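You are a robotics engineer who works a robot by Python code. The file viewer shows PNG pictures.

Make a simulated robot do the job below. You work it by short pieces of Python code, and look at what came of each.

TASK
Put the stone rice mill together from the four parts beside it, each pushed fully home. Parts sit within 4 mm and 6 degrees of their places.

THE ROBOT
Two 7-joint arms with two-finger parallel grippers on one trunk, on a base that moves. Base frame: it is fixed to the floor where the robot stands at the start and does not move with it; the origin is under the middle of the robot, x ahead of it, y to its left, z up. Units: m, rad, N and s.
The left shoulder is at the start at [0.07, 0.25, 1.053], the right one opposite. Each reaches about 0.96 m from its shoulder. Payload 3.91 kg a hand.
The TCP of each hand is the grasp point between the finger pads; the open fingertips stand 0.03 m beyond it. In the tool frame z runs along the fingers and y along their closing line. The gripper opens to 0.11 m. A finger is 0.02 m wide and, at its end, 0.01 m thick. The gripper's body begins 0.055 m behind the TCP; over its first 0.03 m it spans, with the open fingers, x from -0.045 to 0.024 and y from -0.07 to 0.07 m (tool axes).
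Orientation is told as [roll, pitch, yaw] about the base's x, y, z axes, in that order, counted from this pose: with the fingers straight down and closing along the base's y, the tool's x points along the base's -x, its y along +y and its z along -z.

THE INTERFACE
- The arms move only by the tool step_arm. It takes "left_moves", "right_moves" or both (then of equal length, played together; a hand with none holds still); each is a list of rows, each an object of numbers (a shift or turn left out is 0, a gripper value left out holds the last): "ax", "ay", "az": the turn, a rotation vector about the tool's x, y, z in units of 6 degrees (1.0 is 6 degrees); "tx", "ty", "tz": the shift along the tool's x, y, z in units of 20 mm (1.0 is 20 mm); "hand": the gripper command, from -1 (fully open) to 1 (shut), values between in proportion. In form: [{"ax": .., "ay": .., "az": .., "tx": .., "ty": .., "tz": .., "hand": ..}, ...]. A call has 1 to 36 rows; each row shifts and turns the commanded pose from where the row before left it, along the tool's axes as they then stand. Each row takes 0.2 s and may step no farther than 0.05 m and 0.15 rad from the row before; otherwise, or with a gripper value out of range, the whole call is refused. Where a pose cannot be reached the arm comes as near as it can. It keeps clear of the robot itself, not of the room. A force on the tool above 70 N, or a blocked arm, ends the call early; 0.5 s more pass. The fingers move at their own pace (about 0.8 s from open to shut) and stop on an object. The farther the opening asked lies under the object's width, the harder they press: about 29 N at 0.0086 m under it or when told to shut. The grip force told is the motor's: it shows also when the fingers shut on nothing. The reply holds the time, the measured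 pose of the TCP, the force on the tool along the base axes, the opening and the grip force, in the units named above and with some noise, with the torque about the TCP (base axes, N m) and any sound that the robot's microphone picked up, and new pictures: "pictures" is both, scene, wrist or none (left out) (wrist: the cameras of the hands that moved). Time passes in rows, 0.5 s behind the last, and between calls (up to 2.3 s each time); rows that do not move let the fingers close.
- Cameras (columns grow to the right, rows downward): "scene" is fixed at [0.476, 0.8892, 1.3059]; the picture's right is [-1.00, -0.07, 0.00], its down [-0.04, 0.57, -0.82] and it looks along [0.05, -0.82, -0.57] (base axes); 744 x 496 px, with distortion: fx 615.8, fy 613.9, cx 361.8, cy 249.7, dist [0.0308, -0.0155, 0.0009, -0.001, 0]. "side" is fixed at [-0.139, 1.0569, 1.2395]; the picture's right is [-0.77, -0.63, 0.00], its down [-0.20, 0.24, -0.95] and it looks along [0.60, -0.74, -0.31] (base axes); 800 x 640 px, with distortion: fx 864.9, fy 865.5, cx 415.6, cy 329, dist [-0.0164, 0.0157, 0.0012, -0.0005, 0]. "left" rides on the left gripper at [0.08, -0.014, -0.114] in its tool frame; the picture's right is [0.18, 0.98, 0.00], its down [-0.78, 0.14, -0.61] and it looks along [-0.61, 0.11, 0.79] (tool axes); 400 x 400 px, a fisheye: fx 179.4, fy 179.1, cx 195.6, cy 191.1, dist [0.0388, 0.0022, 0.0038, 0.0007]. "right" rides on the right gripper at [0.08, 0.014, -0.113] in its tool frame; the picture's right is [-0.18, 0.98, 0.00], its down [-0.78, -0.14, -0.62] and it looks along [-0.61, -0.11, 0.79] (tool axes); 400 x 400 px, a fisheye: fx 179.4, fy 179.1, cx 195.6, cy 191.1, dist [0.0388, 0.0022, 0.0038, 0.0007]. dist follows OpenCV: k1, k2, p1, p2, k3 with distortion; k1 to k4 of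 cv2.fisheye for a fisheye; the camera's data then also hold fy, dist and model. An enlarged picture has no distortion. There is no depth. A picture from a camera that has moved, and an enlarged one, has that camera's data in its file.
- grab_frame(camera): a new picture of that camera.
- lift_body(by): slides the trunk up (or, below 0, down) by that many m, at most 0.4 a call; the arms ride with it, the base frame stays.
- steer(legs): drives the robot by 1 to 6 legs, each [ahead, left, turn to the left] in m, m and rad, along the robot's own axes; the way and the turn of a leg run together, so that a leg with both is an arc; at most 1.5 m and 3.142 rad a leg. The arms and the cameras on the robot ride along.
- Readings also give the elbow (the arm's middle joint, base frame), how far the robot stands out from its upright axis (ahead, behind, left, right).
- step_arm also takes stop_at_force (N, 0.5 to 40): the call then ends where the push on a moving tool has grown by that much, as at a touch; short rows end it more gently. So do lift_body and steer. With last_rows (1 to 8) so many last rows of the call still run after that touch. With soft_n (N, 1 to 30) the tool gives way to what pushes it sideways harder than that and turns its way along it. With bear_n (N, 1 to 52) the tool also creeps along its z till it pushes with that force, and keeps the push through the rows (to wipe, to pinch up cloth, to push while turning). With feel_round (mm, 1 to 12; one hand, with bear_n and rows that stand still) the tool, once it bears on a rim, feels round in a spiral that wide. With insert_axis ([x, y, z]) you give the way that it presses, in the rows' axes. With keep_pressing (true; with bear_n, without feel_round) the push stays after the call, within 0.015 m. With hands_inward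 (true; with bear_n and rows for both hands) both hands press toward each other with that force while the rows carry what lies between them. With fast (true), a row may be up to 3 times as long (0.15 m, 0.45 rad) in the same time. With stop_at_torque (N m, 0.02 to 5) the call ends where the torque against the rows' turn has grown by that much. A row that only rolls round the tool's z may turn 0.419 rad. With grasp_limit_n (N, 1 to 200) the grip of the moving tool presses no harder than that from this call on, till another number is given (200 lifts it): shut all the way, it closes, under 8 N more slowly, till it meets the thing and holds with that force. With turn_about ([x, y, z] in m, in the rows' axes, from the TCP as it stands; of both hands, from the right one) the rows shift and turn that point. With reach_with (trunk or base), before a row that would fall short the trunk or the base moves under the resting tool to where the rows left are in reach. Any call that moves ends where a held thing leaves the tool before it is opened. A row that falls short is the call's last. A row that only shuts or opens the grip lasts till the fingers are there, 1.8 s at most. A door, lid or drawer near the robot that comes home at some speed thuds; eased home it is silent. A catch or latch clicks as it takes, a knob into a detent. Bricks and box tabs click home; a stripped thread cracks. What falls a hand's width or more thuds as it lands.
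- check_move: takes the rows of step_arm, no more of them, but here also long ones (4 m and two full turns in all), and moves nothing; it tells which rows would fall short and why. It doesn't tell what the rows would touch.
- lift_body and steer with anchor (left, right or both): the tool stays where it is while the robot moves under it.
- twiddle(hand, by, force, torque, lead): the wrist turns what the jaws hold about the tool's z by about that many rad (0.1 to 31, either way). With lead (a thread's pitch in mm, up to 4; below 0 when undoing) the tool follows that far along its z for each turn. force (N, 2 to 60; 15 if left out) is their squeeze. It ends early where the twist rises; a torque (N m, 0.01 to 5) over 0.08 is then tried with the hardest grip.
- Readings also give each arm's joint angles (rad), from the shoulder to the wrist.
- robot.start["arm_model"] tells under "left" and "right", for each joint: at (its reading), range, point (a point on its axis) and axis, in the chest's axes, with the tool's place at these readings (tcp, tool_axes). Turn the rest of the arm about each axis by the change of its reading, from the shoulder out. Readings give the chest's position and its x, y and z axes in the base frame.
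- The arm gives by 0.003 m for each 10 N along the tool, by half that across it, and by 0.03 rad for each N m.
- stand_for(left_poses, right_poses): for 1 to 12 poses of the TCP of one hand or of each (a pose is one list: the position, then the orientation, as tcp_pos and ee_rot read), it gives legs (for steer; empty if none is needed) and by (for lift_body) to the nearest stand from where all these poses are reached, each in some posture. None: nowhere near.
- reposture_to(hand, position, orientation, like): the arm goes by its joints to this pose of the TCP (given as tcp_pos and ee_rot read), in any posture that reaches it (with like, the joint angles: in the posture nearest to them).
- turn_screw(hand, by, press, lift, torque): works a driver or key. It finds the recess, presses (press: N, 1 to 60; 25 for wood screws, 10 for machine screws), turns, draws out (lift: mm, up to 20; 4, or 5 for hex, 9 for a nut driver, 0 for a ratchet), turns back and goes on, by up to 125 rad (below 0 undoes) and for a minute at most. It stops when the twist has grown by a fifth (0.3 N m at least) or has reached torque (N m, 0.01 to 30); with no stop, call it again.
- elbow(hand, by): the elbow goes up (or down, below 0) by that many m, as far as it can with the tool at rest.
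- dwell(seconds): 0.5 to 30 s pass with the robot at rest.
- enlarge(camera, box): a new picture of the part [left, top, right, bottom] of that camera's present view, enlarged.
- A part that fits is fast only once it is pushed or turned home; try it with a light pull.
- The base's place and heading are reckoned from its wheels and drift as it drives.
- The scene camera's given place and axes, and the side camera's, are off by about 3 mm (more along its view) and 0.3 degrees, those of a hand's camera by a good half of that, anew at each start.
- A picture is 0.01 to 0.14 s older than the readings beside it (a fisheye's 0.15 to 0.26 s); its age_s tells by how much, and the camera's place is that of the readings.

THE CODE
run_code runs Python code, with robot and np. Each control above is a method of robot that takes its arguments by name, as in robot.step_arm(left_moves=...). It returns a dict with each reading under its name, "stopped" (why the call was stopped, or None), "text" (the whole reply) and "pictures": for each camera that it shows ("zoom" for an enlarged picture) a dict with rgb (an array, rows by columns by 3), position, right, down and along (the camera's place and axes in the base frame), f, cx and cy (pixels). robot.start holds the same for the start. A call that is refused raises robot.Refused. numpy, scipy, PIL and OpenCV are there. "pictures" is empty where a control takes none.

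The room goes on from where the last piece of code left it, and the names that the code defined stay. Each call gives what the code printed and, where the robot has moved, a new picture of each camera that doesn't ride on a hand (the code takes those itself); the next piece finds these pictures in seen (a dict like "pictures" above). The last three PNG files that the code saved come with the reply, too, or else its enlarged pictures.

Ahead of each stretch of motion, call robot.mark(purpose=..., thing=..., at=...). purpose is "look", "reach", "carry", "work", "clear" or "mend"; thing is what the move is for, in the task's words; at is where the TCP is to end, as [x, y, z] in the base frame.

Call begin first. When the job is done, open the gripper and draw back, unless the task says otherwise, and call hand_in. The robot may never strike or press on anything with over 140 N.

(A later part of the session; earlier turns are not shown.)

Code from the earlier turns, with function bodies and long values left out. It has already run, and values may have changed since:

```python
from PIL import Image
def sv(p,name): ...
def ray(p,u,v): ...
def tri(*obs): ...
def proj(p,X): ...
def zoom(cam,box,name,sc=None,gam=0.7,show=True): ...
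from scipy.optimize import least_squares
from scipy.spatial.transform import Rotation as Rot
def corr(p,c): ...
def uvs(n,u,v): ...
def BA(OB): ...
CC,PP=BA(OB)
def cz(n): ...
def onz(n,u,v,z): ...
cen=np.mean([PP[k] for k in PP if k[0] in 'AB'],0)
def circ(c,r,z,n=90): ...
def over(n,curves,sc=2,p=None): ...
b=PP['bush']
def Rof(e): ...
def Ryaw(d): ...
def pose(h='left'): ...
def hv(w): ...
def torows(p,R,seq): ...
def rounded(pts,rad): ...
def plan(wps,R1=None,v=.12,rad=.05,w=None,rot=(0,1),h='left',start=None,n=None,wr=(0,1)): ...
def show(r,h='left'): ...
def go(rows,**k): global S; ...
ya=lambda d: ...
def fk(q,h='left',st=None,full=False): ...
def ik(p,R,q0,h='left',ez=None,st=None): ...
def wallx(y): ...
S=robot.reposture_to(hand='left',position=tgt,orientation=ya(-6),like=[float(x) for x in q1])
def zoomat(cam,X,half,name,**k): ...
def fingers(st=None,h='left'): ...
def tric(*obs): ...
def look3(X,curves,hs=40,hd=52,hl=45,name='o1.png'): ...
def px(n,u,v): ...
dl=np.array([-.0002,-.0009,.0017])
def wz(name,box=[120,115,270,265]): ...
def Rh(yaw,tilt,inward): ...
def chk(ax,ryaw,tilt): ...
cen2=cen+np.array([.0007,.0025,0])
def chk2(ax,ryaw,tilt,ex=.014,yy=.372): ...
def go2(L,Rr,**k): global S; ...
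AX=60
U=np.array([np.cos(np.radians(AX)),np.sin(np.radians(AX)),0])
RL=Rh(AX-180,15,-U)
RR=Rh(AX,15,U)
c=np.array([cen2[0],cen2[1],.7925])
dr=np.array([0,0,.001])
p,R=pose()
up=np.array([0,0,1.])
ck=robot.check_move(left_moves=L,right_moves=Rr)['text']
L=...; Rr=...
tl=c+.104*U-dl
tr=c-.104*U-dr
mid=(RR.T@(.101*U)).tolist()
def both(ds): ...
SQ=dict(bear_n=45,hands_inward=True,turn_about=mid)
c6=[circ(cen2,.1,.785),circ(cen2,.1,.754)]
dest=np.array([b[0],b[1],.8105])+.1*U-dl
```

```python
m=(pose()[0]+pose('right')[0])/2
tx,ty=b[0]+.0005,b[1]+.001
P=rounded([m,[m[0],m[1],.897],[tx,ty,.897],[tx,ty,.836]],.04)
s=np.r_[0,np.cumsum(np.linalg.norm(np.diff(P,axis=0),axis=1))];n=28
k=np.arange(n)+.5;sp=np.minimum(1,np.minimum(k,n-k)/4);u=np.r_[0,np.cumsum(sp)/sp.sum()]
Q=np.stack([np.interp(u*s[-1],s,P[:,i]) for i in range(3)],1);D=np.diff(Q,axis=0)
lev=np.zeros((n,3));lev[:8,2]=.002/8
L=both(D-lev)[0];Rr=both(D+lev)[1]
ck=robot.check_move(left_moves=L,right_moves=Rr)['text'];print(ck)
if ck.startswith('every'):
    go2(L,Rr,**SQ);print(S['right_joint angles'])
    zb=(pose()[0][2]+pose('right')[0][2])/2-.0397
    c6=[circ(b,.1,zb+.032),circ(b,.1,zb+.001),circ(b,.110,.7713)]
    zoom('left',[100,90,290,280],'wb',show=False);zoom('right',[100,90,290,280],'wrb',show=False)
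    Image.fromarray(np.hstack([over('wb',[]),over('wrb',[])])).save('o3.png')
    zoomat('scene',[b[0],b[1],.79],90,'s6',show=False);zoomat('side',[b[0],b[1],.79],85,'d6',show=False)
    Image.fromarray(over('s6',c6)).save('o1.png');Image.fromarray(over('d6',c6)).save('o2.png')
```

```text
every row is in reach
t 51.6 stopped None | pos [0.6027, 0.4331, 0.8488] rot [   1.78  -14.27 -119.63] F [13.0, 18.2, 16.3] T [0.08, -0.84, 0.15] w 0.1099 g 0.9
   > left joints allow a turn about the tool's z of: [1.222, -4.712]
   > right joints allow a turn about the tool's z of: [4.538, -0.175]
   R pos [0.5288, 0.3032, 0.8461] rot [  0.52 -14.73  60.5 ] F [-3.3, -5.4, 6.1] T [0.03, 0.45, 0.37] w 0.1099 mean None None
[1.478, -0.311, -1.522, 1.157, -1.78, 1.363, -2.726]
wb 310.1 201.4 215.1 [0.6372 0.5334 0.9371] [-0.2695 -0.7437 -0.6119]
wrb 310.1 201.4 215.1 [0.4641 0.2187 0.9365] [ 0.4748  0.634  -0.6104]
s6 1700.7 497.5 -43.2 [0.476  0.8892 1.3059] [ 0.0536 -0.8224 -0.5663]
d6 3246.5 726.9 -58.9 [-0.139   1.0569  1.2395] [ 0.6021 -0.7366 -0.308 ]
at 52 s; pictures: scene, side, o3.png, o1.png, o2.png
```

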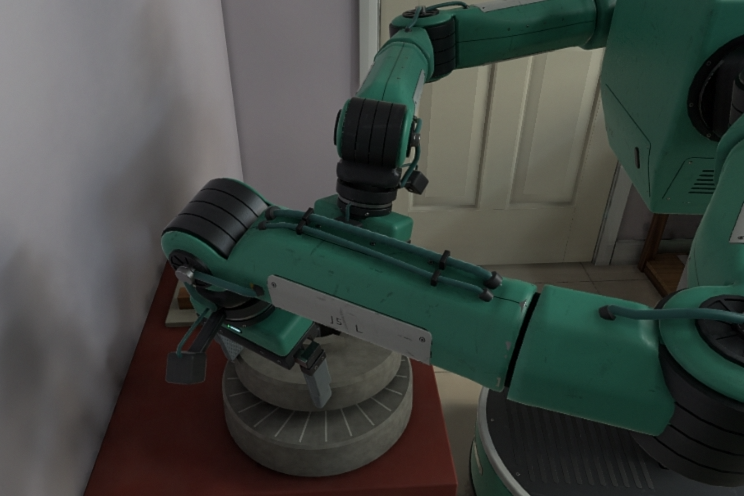

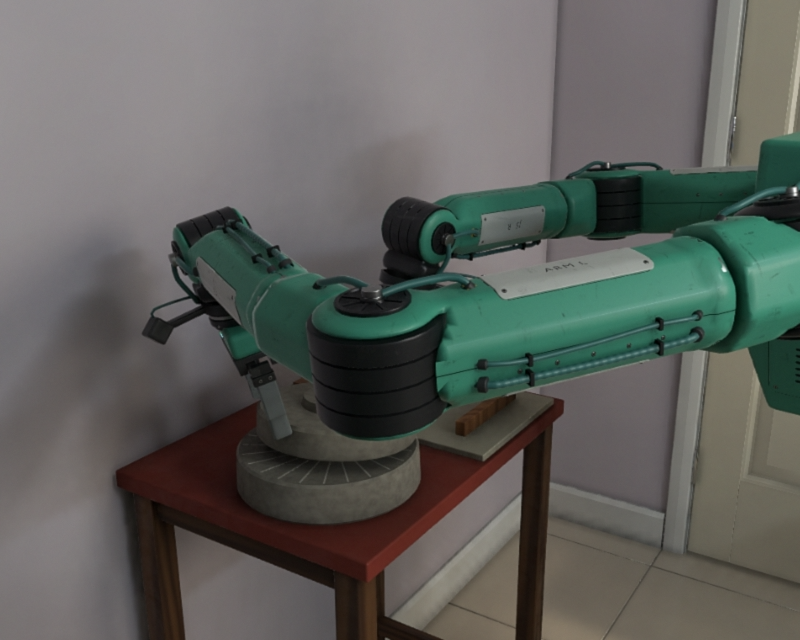

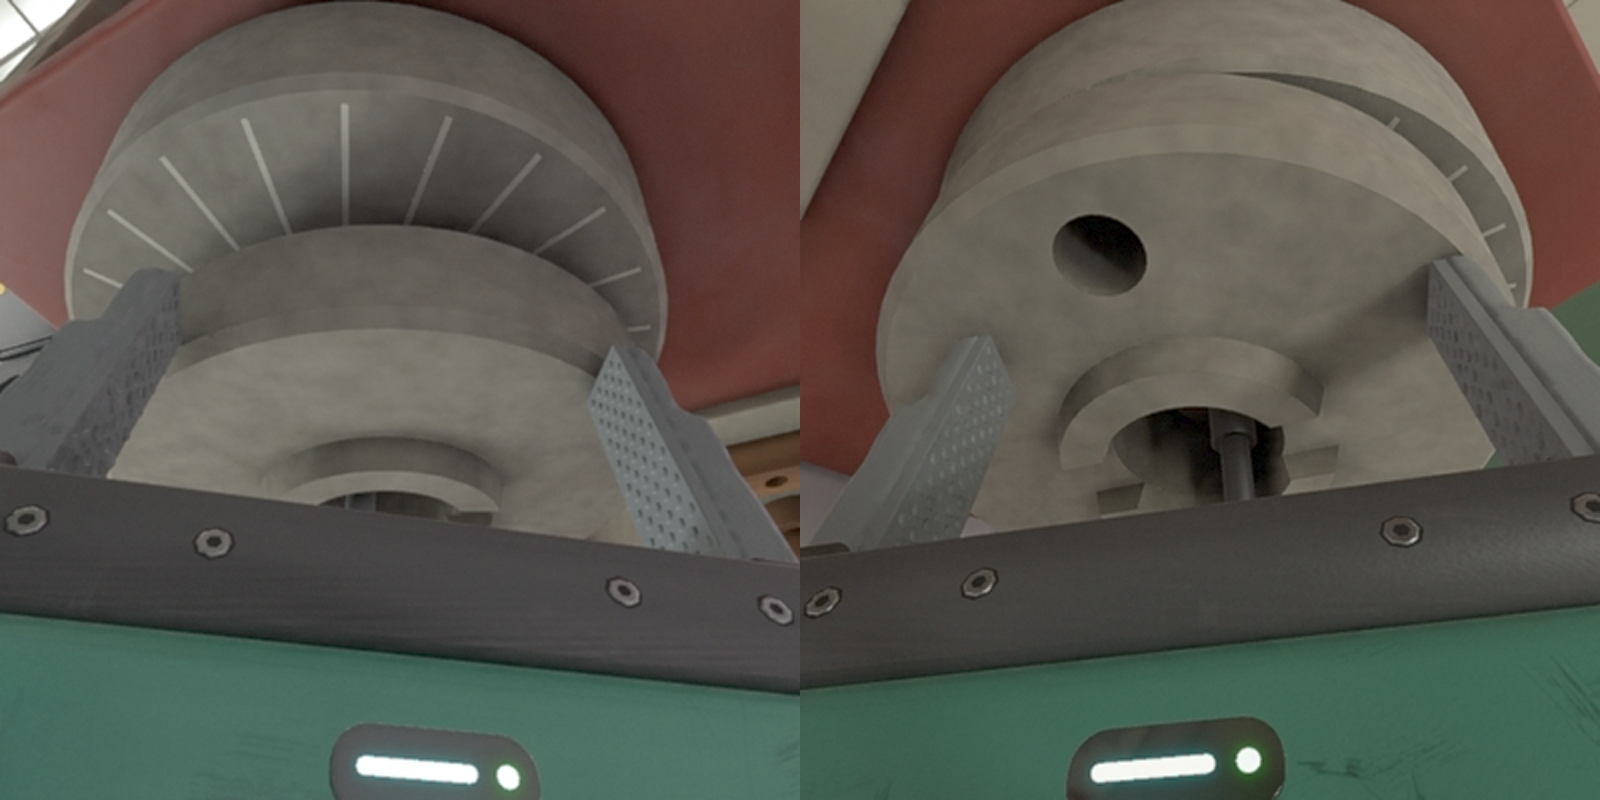

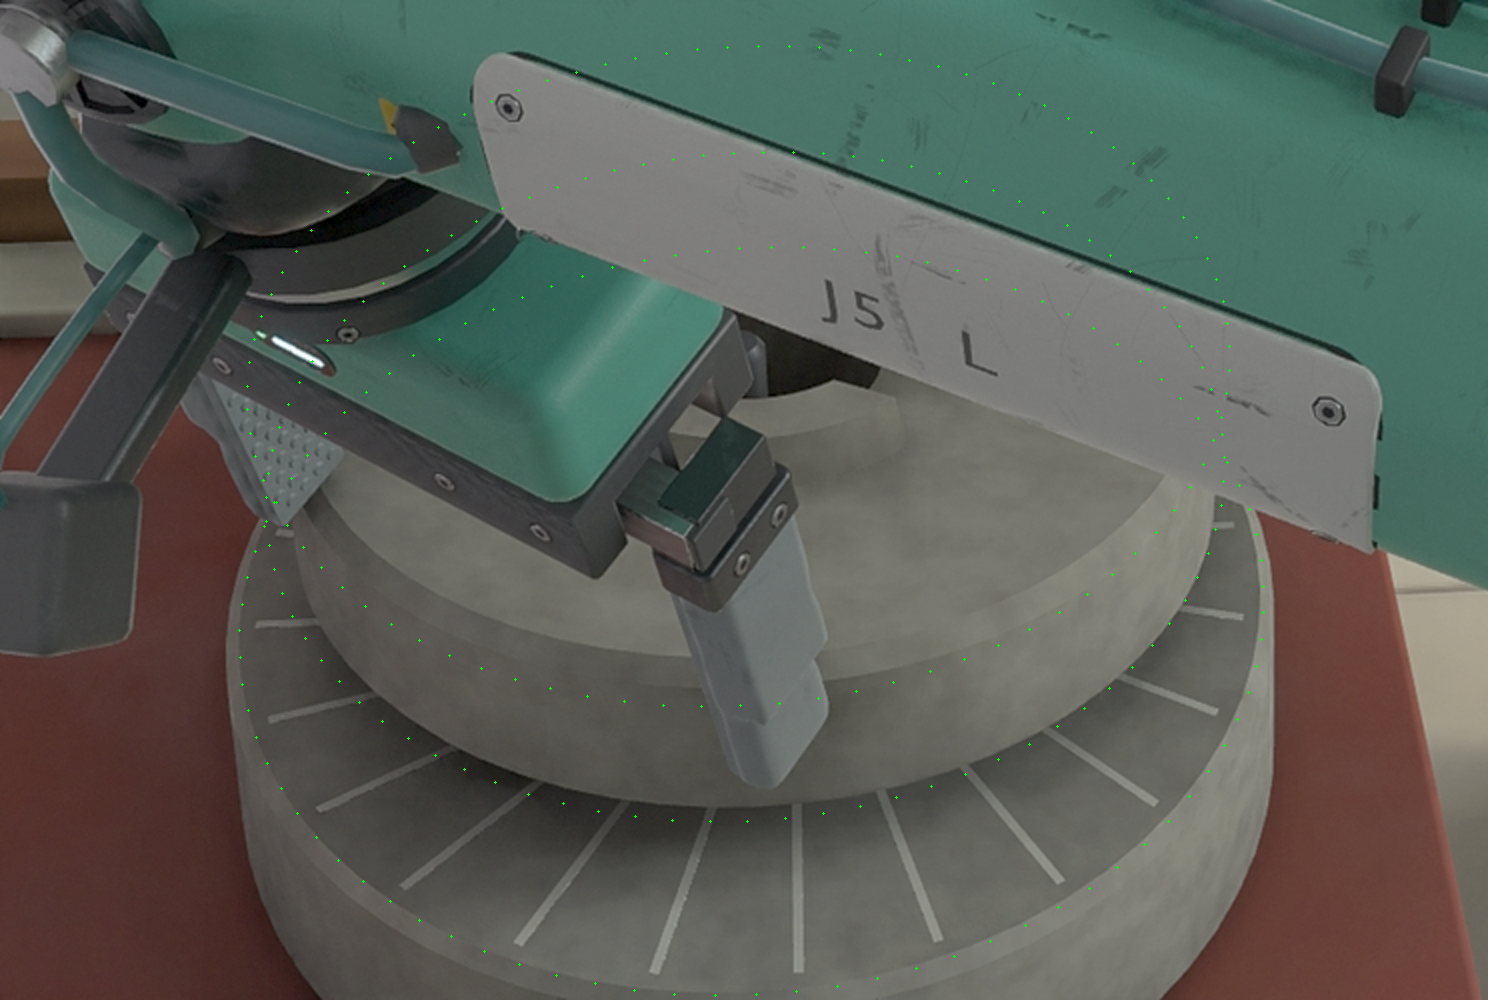

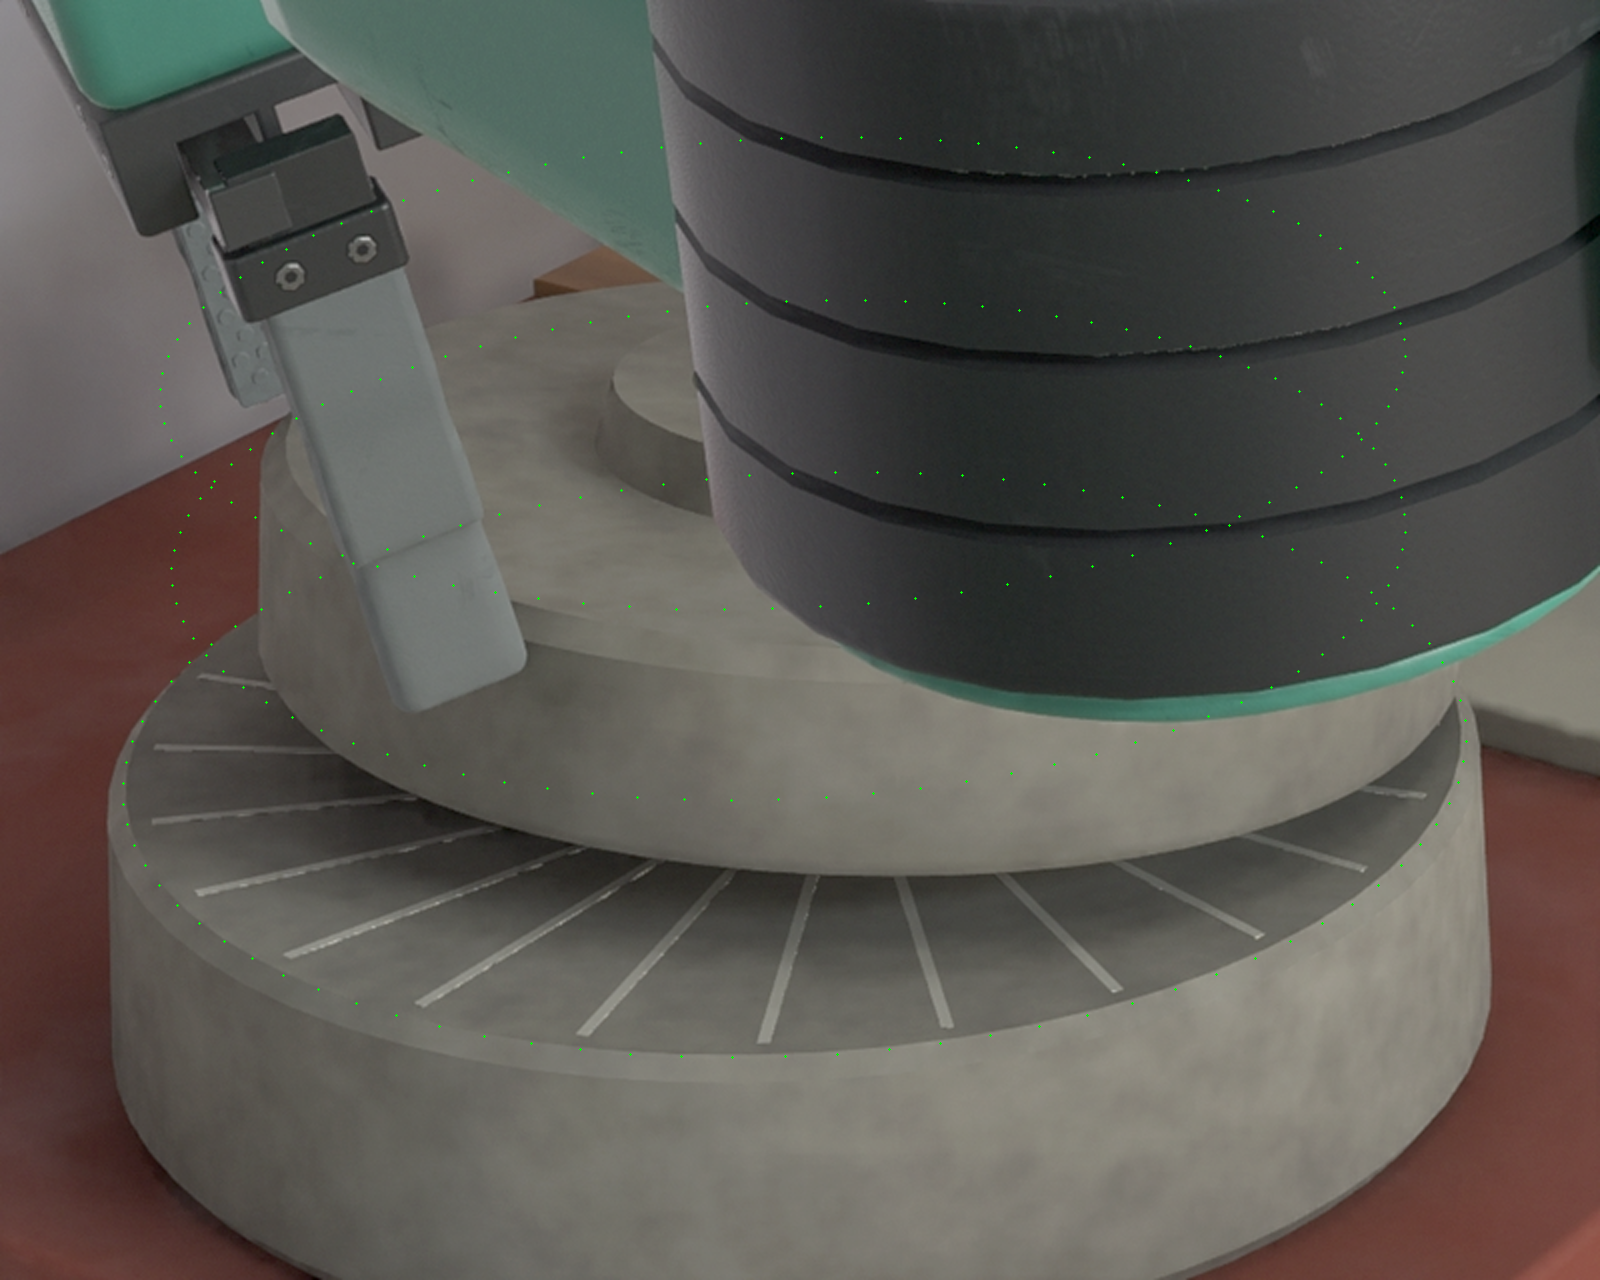

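```python
print(S['text'])
cen0=np.array([cen[0],cen[1],.753])
loc={k:PP[k]-cen0 for k in PP if k[0] in 'AB' or k=='rhole'}
def fitstone(pts,edges,x0):
    a=np.linspace(0,2*np.pi,1440)
    def res(x):
        R=Rot.from_rotvec(x[3:]).as_matrix();r=[]
        for k,n,u,v in pts: r+=list(proj(cz(n),x[:3]+R@loc[k])[0]-[u/2,v/2])
        for (rad,z),n,uvl in edges:
            C=proj(cz(n),x[:3]+(R@np.stack([rad*np.cos(a),rad*np.sin(a),np.full_like(a,z)])).T)
            for u,v in uvl:
                d=C-[u/2,v/2];i=np.argmin((d**2).sum(1));t=C[(i+1)%1439]-C[i-1];t/=np.linalg.norm(t)
                r.append(d[i,0]*t[1]-d[i,1]*t[0])
        return np.array(r)
    s=least_squares(res,x0,x_scale=1e-3,diff_step=None);print('fit',s.x[:3].round(4),np.degrees(s.x[3:]).round(2),'rms',np.sqrt(np.mean(s.fun**2)).round(2),'off',((s.x[:2]-b[:2])*1000).round(1));return s.x
x=fitstone([('rhole','wrb',299,255),('A1o','wrb',519,418),('A2o','wrb',263,470),('B1o','s6',894,399),('B1i','s6',836,379)],
 [((.0995,.0015),'d6',[(300,722),(420,801),(590,849),(820,874),(1000,872),(1240,834),(1370,787)]),
  ((.0995,.0015),'s6',[(375,693),(540,782),(715,806),(880,790),(1045,728),(1180,608)]),
  ((.096,.036),'d6',[(530,603),(700,634),(800,644),(290,450),(500,305),(640,284)]),
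  ((.096,.036),'wrb',[(200,205),(380,151),(560,187),(640,240)]),((.096,.036),'wb',[(200,363),(380,328),(560,363)])],np.r_[b[0],b[1]-.019,.781,.1,0,0])
Rs=Rot.from_rotvec(x[3:]).as_matrix()
for h in('left','right'):
    p,R=pose(h)
    for sy in(-1,1):
        for sx in(-1,1):
            q=Rs.T@(p+R@[sx*.01,sy*.055,.03]+(dl if h=='left' else dr)-x[:3]);print(h,sy,sx,q.round(4),np.hypot(*q[:2]).round(4))
zoom('right',[180,165,260,225],'wrc')
```

```text
time: 51.6
left_tcp_pos: [0.6027, 0.4331, 0.8488]
left_ee_rot: [0.031, -0.249, -2.088]
left_contact_force: [13.0, 18.2, 16.3]
left_ft_torque: [0.08, -0.84, 0.15]
left_width: 0.1099
left_grasp_force: 0.9
left_joint angles: [1.356, 1.093, -1.312, 1.499, 1.714, -1.628, -1.677]
left_elbow: [0.2688, 0.5966, 1.0168]
right_tcp_pos: [0.5288, 0.3032, 0.8461]
right_ee_rot: [0.009, -0.257, 1.056]
right_contact_force: [-3.3, -5.4, 6.1]
right_ft_torque: [0.03, 0.45, 0.37]
right_width: 0.1099
right_grasp_force: 0.0
right_joint angles: [1.478, -0.311, -1.522, 1.157, -1.78, 1.363, -2.726]
right_elbow: [0.4416, -0.1088, 1.0212]
left joints allow a turn about the tool's z of: [1.222, -4.712]
right joints allow a turn about the tool's z of: [4.538, -0.175]
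trunk travel left (down, up): [-0.489, 0.451]
robot x, y, heading: [-0.0024, 0.001, -0.003]
stands out: [0.675, 0.29, 0.672, 0.322]
chest position: [0.0048, 0.004, 1.0535]
chest axes: [[1.0, 0.0002, -0.0034], [-0.0002, 1.0, -0.0029], [0.0034, 0.0029, 1.0]]
fit [0.5641 0.3509 0.7816] [ 5.17  0.77 -3.69] rms 2.48 off [ -0.1 -15.4]
left -1 -1 [-0.0238  0.0948  0.0319] 0.0977
left -1 1 [-0.0152  0.1117  0.0256] 0.1127
left 1 -1 [0.0754 0.048  0.0411] 0.0893
left 1 1 [0.0839 0.0649 0.0347] 0.1061
right -1 -1 [ 0.024  -0.0543  0.044 ] 0.0594
right -1 1 [ 0.0157 -0.0721  0.0403] 0.0738
right 1 -1 [-0.0751 -0.0068  0.0391] 0.0754
right 1 1 [-0.0834 -0.0246  0.0354] 0.087
wrc 860.1 75.3 179.9 [0.4641 0.2187 0.9365] [ 0.4748  0.634  -0.6104]
at 52 s; pictures: wrc.png
```

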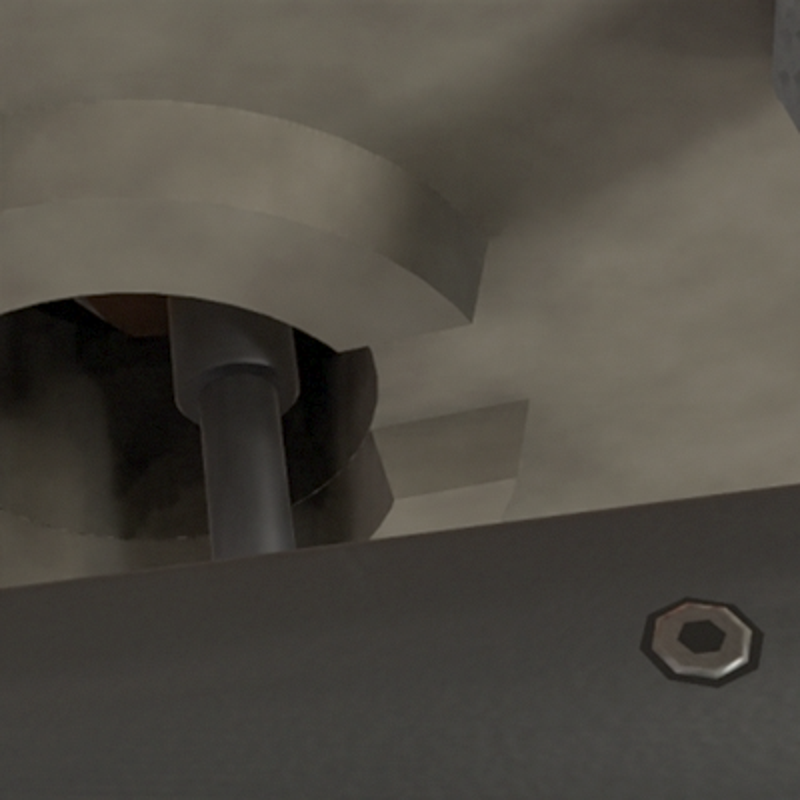

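```python
pl,_=pose();pr,_=pose('right')
cs=np.array([.564,.350,.8165])
tr=cs-.110*U+[0,-.003,0]-dr
robot.mark(purpose='mend',thing='runner stone that slipped off centre: fingers behind its rim',at=tr.tolist())
L=plan([pl+.02*U+.012*up,pl+.045*U+.05*up],RL,n=11,rad=.015,start=(pl,RL))
Rr=plan([pr+.016*up-.004*U,[tr[0],tr[1],pr[2]+.012],tr],RR,n=11,rad=.012,h='right',start=(pr+.001*U-.0015*up,RR))
ck=robot.check_move(left_moves=L,right_moves=Rr)['text'];print(ck)
go2(L,Rr)
def stonecur(x):
    R=Rot.from_rotvec(x[3:]).as_matrix()
    return [x[:3]+c_@R.T for c_ in (circ([0,0],.0995,.0015),circ([0,0],.096,.036),circ([0,0],.0428,.0475,50),np.array(list(loc.values())))]
def lookmill(c6):
    zoom('left',[100,90,290,280],'wb',show=False);zoom('right',[100,90,290,280],'wrb',show=False)
    Image.fromarray(np.hstack([over('wb',c6),over('wrb',c6)])).save('o3.png')
    zoomat('scene',[b[0],b[1],.79],90,'s6',show=False);zoomat('side',[b[0],b[1],.79],85,'d6',show=False)
    Image.fromarray(over('s6',c6)).save('o1.png');Image.fromarray(over('d6',c6)).save('o2.png')
lookmill(stonecur(x))
```

```text
every row is in reach
t 54.9 stopped None | pos [0.6208, 0.4643, 0.8891] rot [-6.0000e-02 -1.5410e+01 -1.1986e+02] F [0.6, -1.0, -0.7] T [0.0, 0.01, 0.04] w 0.1099 g 0.0
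   > left joints allow a turn about the tool's z of: [1.222, -4.712]
   > right joints allow a turn about the tool's z of: [4.887, -0.349]
   R pos [0.5086, 0.2516, 0.8143] rot [ 6.000e-02 -1.507e+01  6.016e+01] F [0.5, 0.5, -0.3] T [-0.04, 0.02, 0.0] w 0.1099 mean None None
wb 310.1 201.4 215.1 [0.6605 0.5637 0.9776] [-0.2999 -0.7406 -0.6012]
wrb 310.1 201.4 215.1 [0.4422 0.167  0.904 ] [ 0.4866  0.6308 -0.6044]
s6 1700.7 497.5 -43.2 [0.476  0.8892 1.3059] [ 0.0536 -0.8224 -0.5663]
d6 3246.5 726.9 -58.9 [-0.139   1.0569  1.2395] [ 0.6021 -0.7366 -0.308 ]
at 55 s; pictures: scene, side, o3.png, o1.png, o2.png
```

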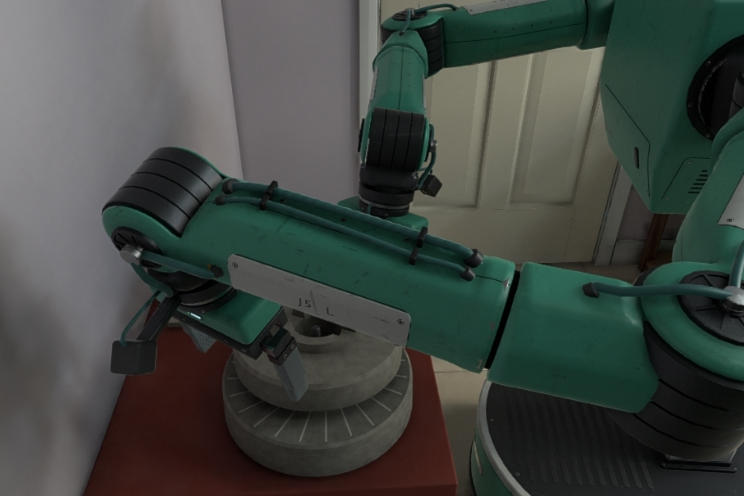

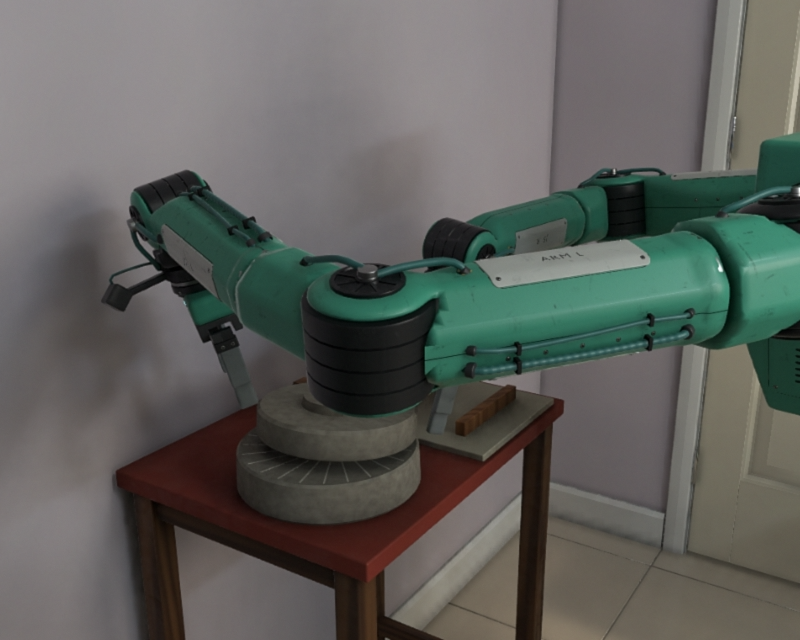

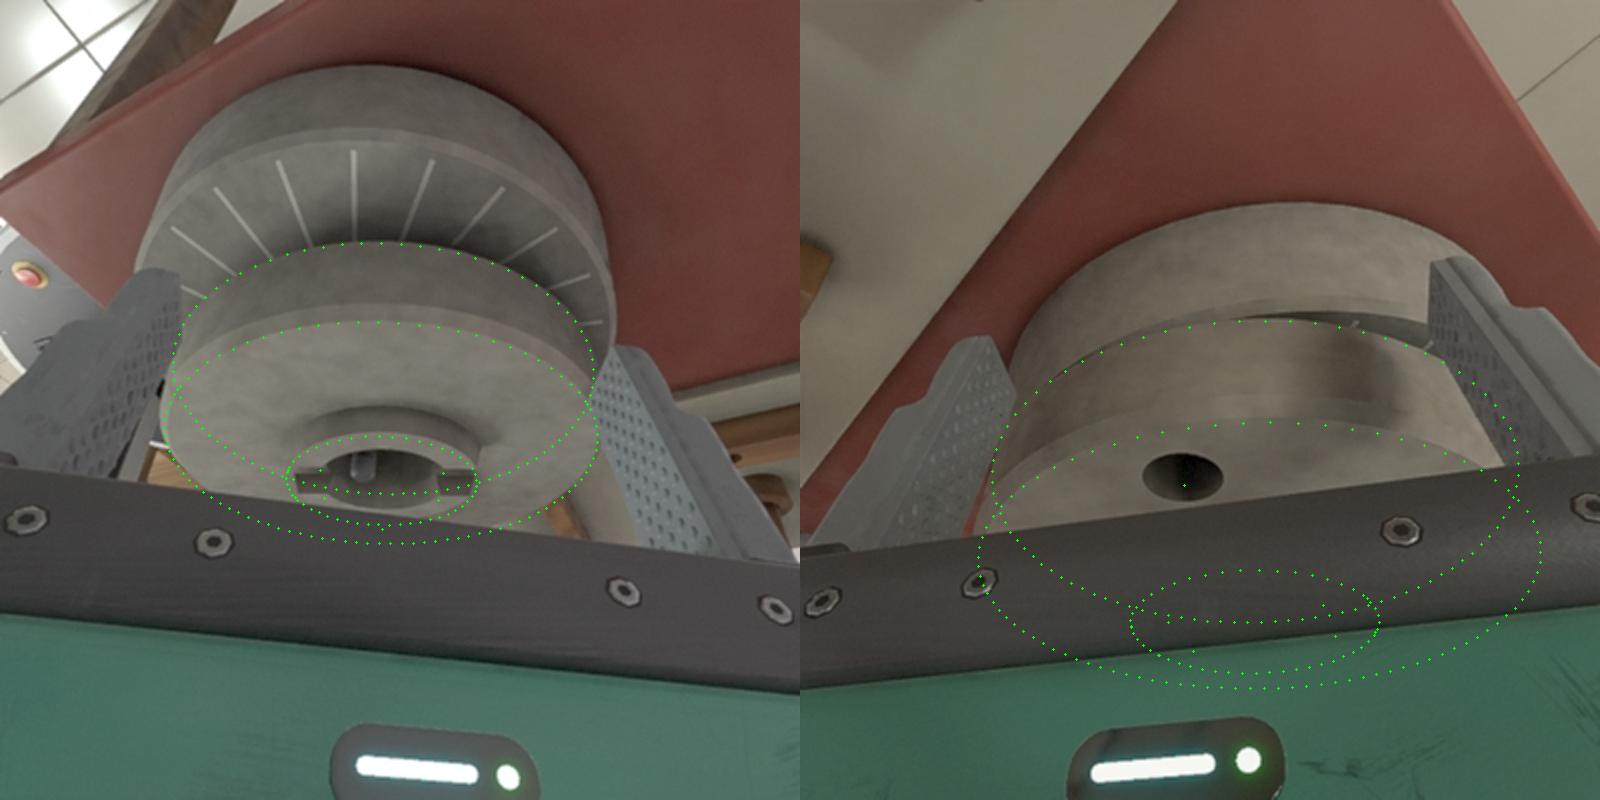

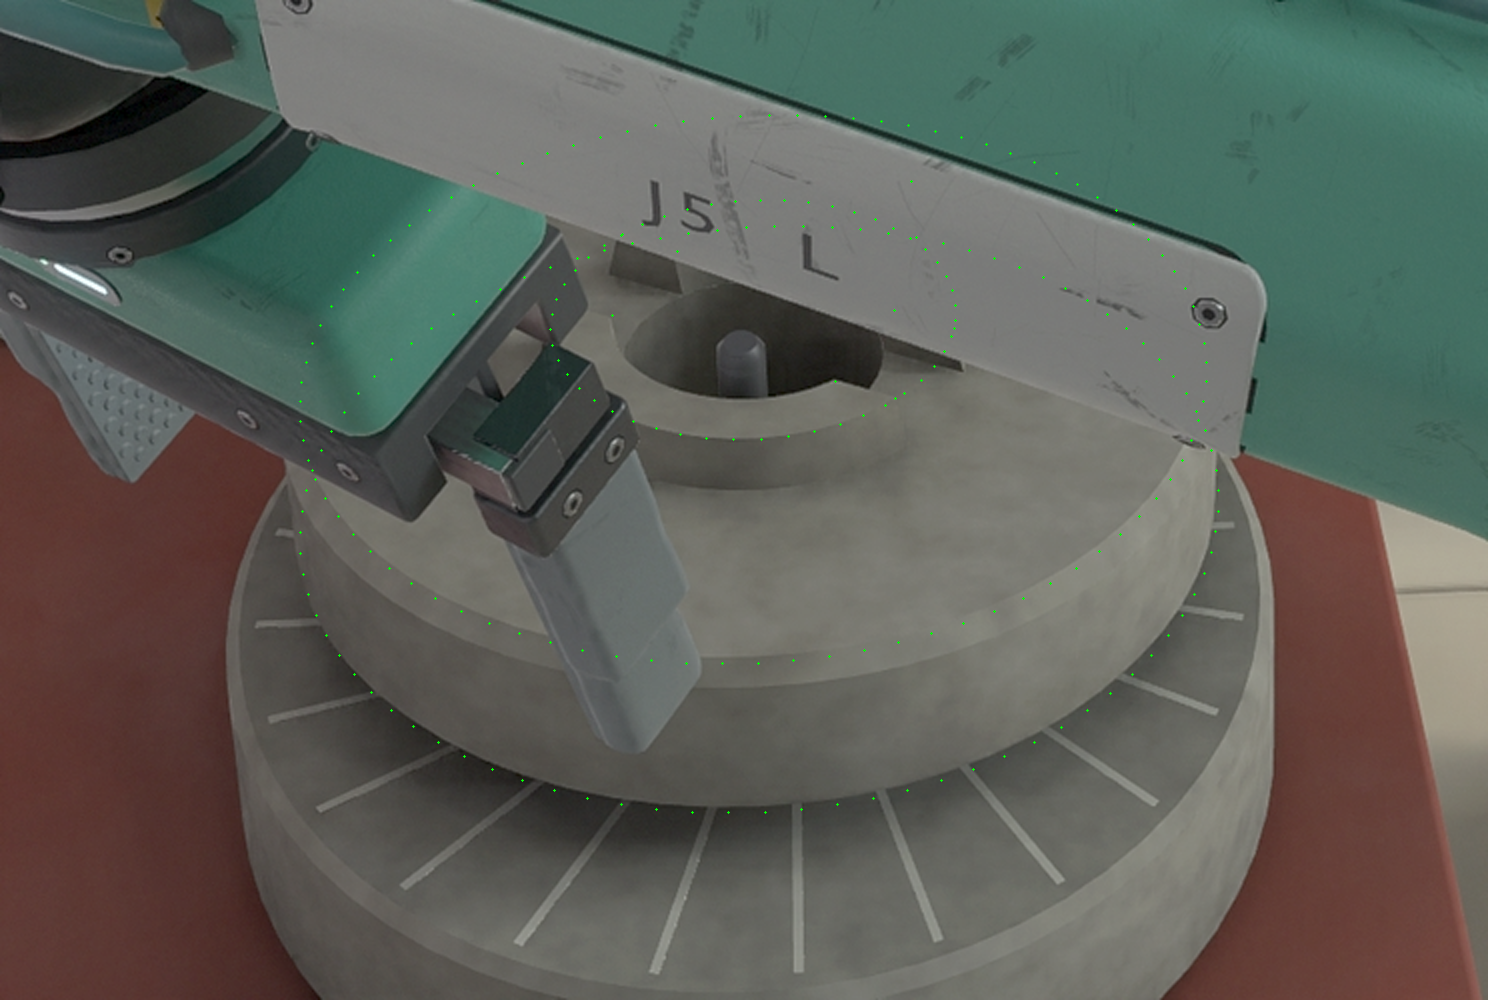

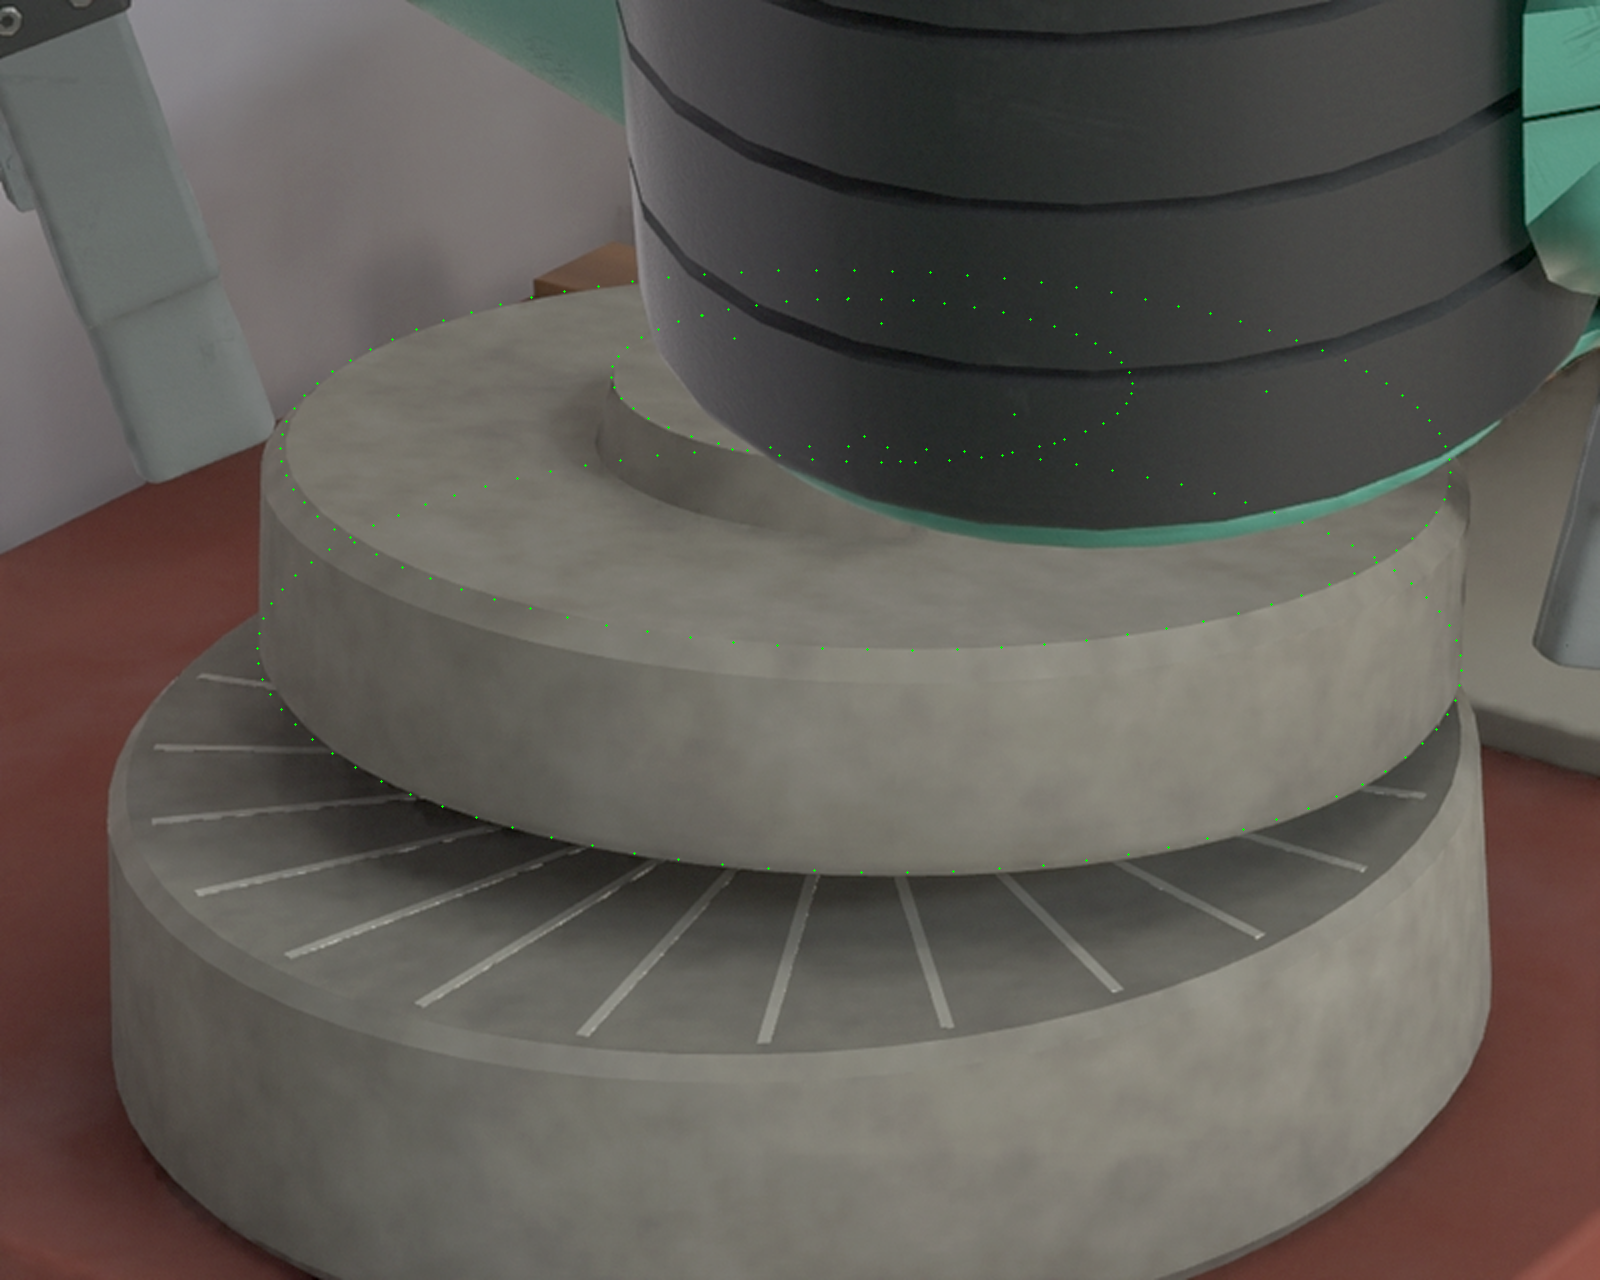

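```python
pr,R=pose('right')
w1=np.array([.5145,.2620,.815]);w2=np.array([.5149,.2800,.8135])
robot.mark(purpose='mend',thing='slide the runner stone onto the bush',at=w2.tolist())
seq=[(pr+(w1-pr)*f,RR,None) for f in (1/3,2/3,1)]+[(w1+(w2-w1)*f,RR,None) for f in np.linspace(0,1,8)[1:]]
go2(None,torows(pr,R,seq),stop_at_force=30) if False else None
S=robot.step_arm(right_moves=torows(pr,R,seq),stop_at_force=30);show(S,'right')
x2=np.r_[b[0],b[1],.7713,0,0,x[5]]
lookmill(stonecur(x2))
```

```text
t 57.4 stopped None | pos [0.5147, 0.2808, 0.8141] rot [  0.   -14.84  59.99] F [-0.1, -0.4, 0.8] T [0.02, 0.0, -0.01] w 0.1099 g 0.1
   > right joints allow a turn about the tool's z of: [4.538, -0.349]
wb 310.1 201.4 215.1 [0.6603 0.5636 0.978 ] [-0.2997 -0.7404 -0.6016]
wrb 310.1 201.4 215.1 [0.4489 0.1954 0.9041] [ 0.489   0.625  -0.6085]
s6 1700.7 497.5 -43.2 [0.476  0.8892 1.3059] [ 0.0536 -0.8224 -0.5663]
d6 3246.5 726.9 -58.9 [-0.139   1.0569  1.2395] [ 0.6021 -0.7366 -0.308 ]
at 57 s; pictures: scene, side, o3.png, o1.png, o2.png
```

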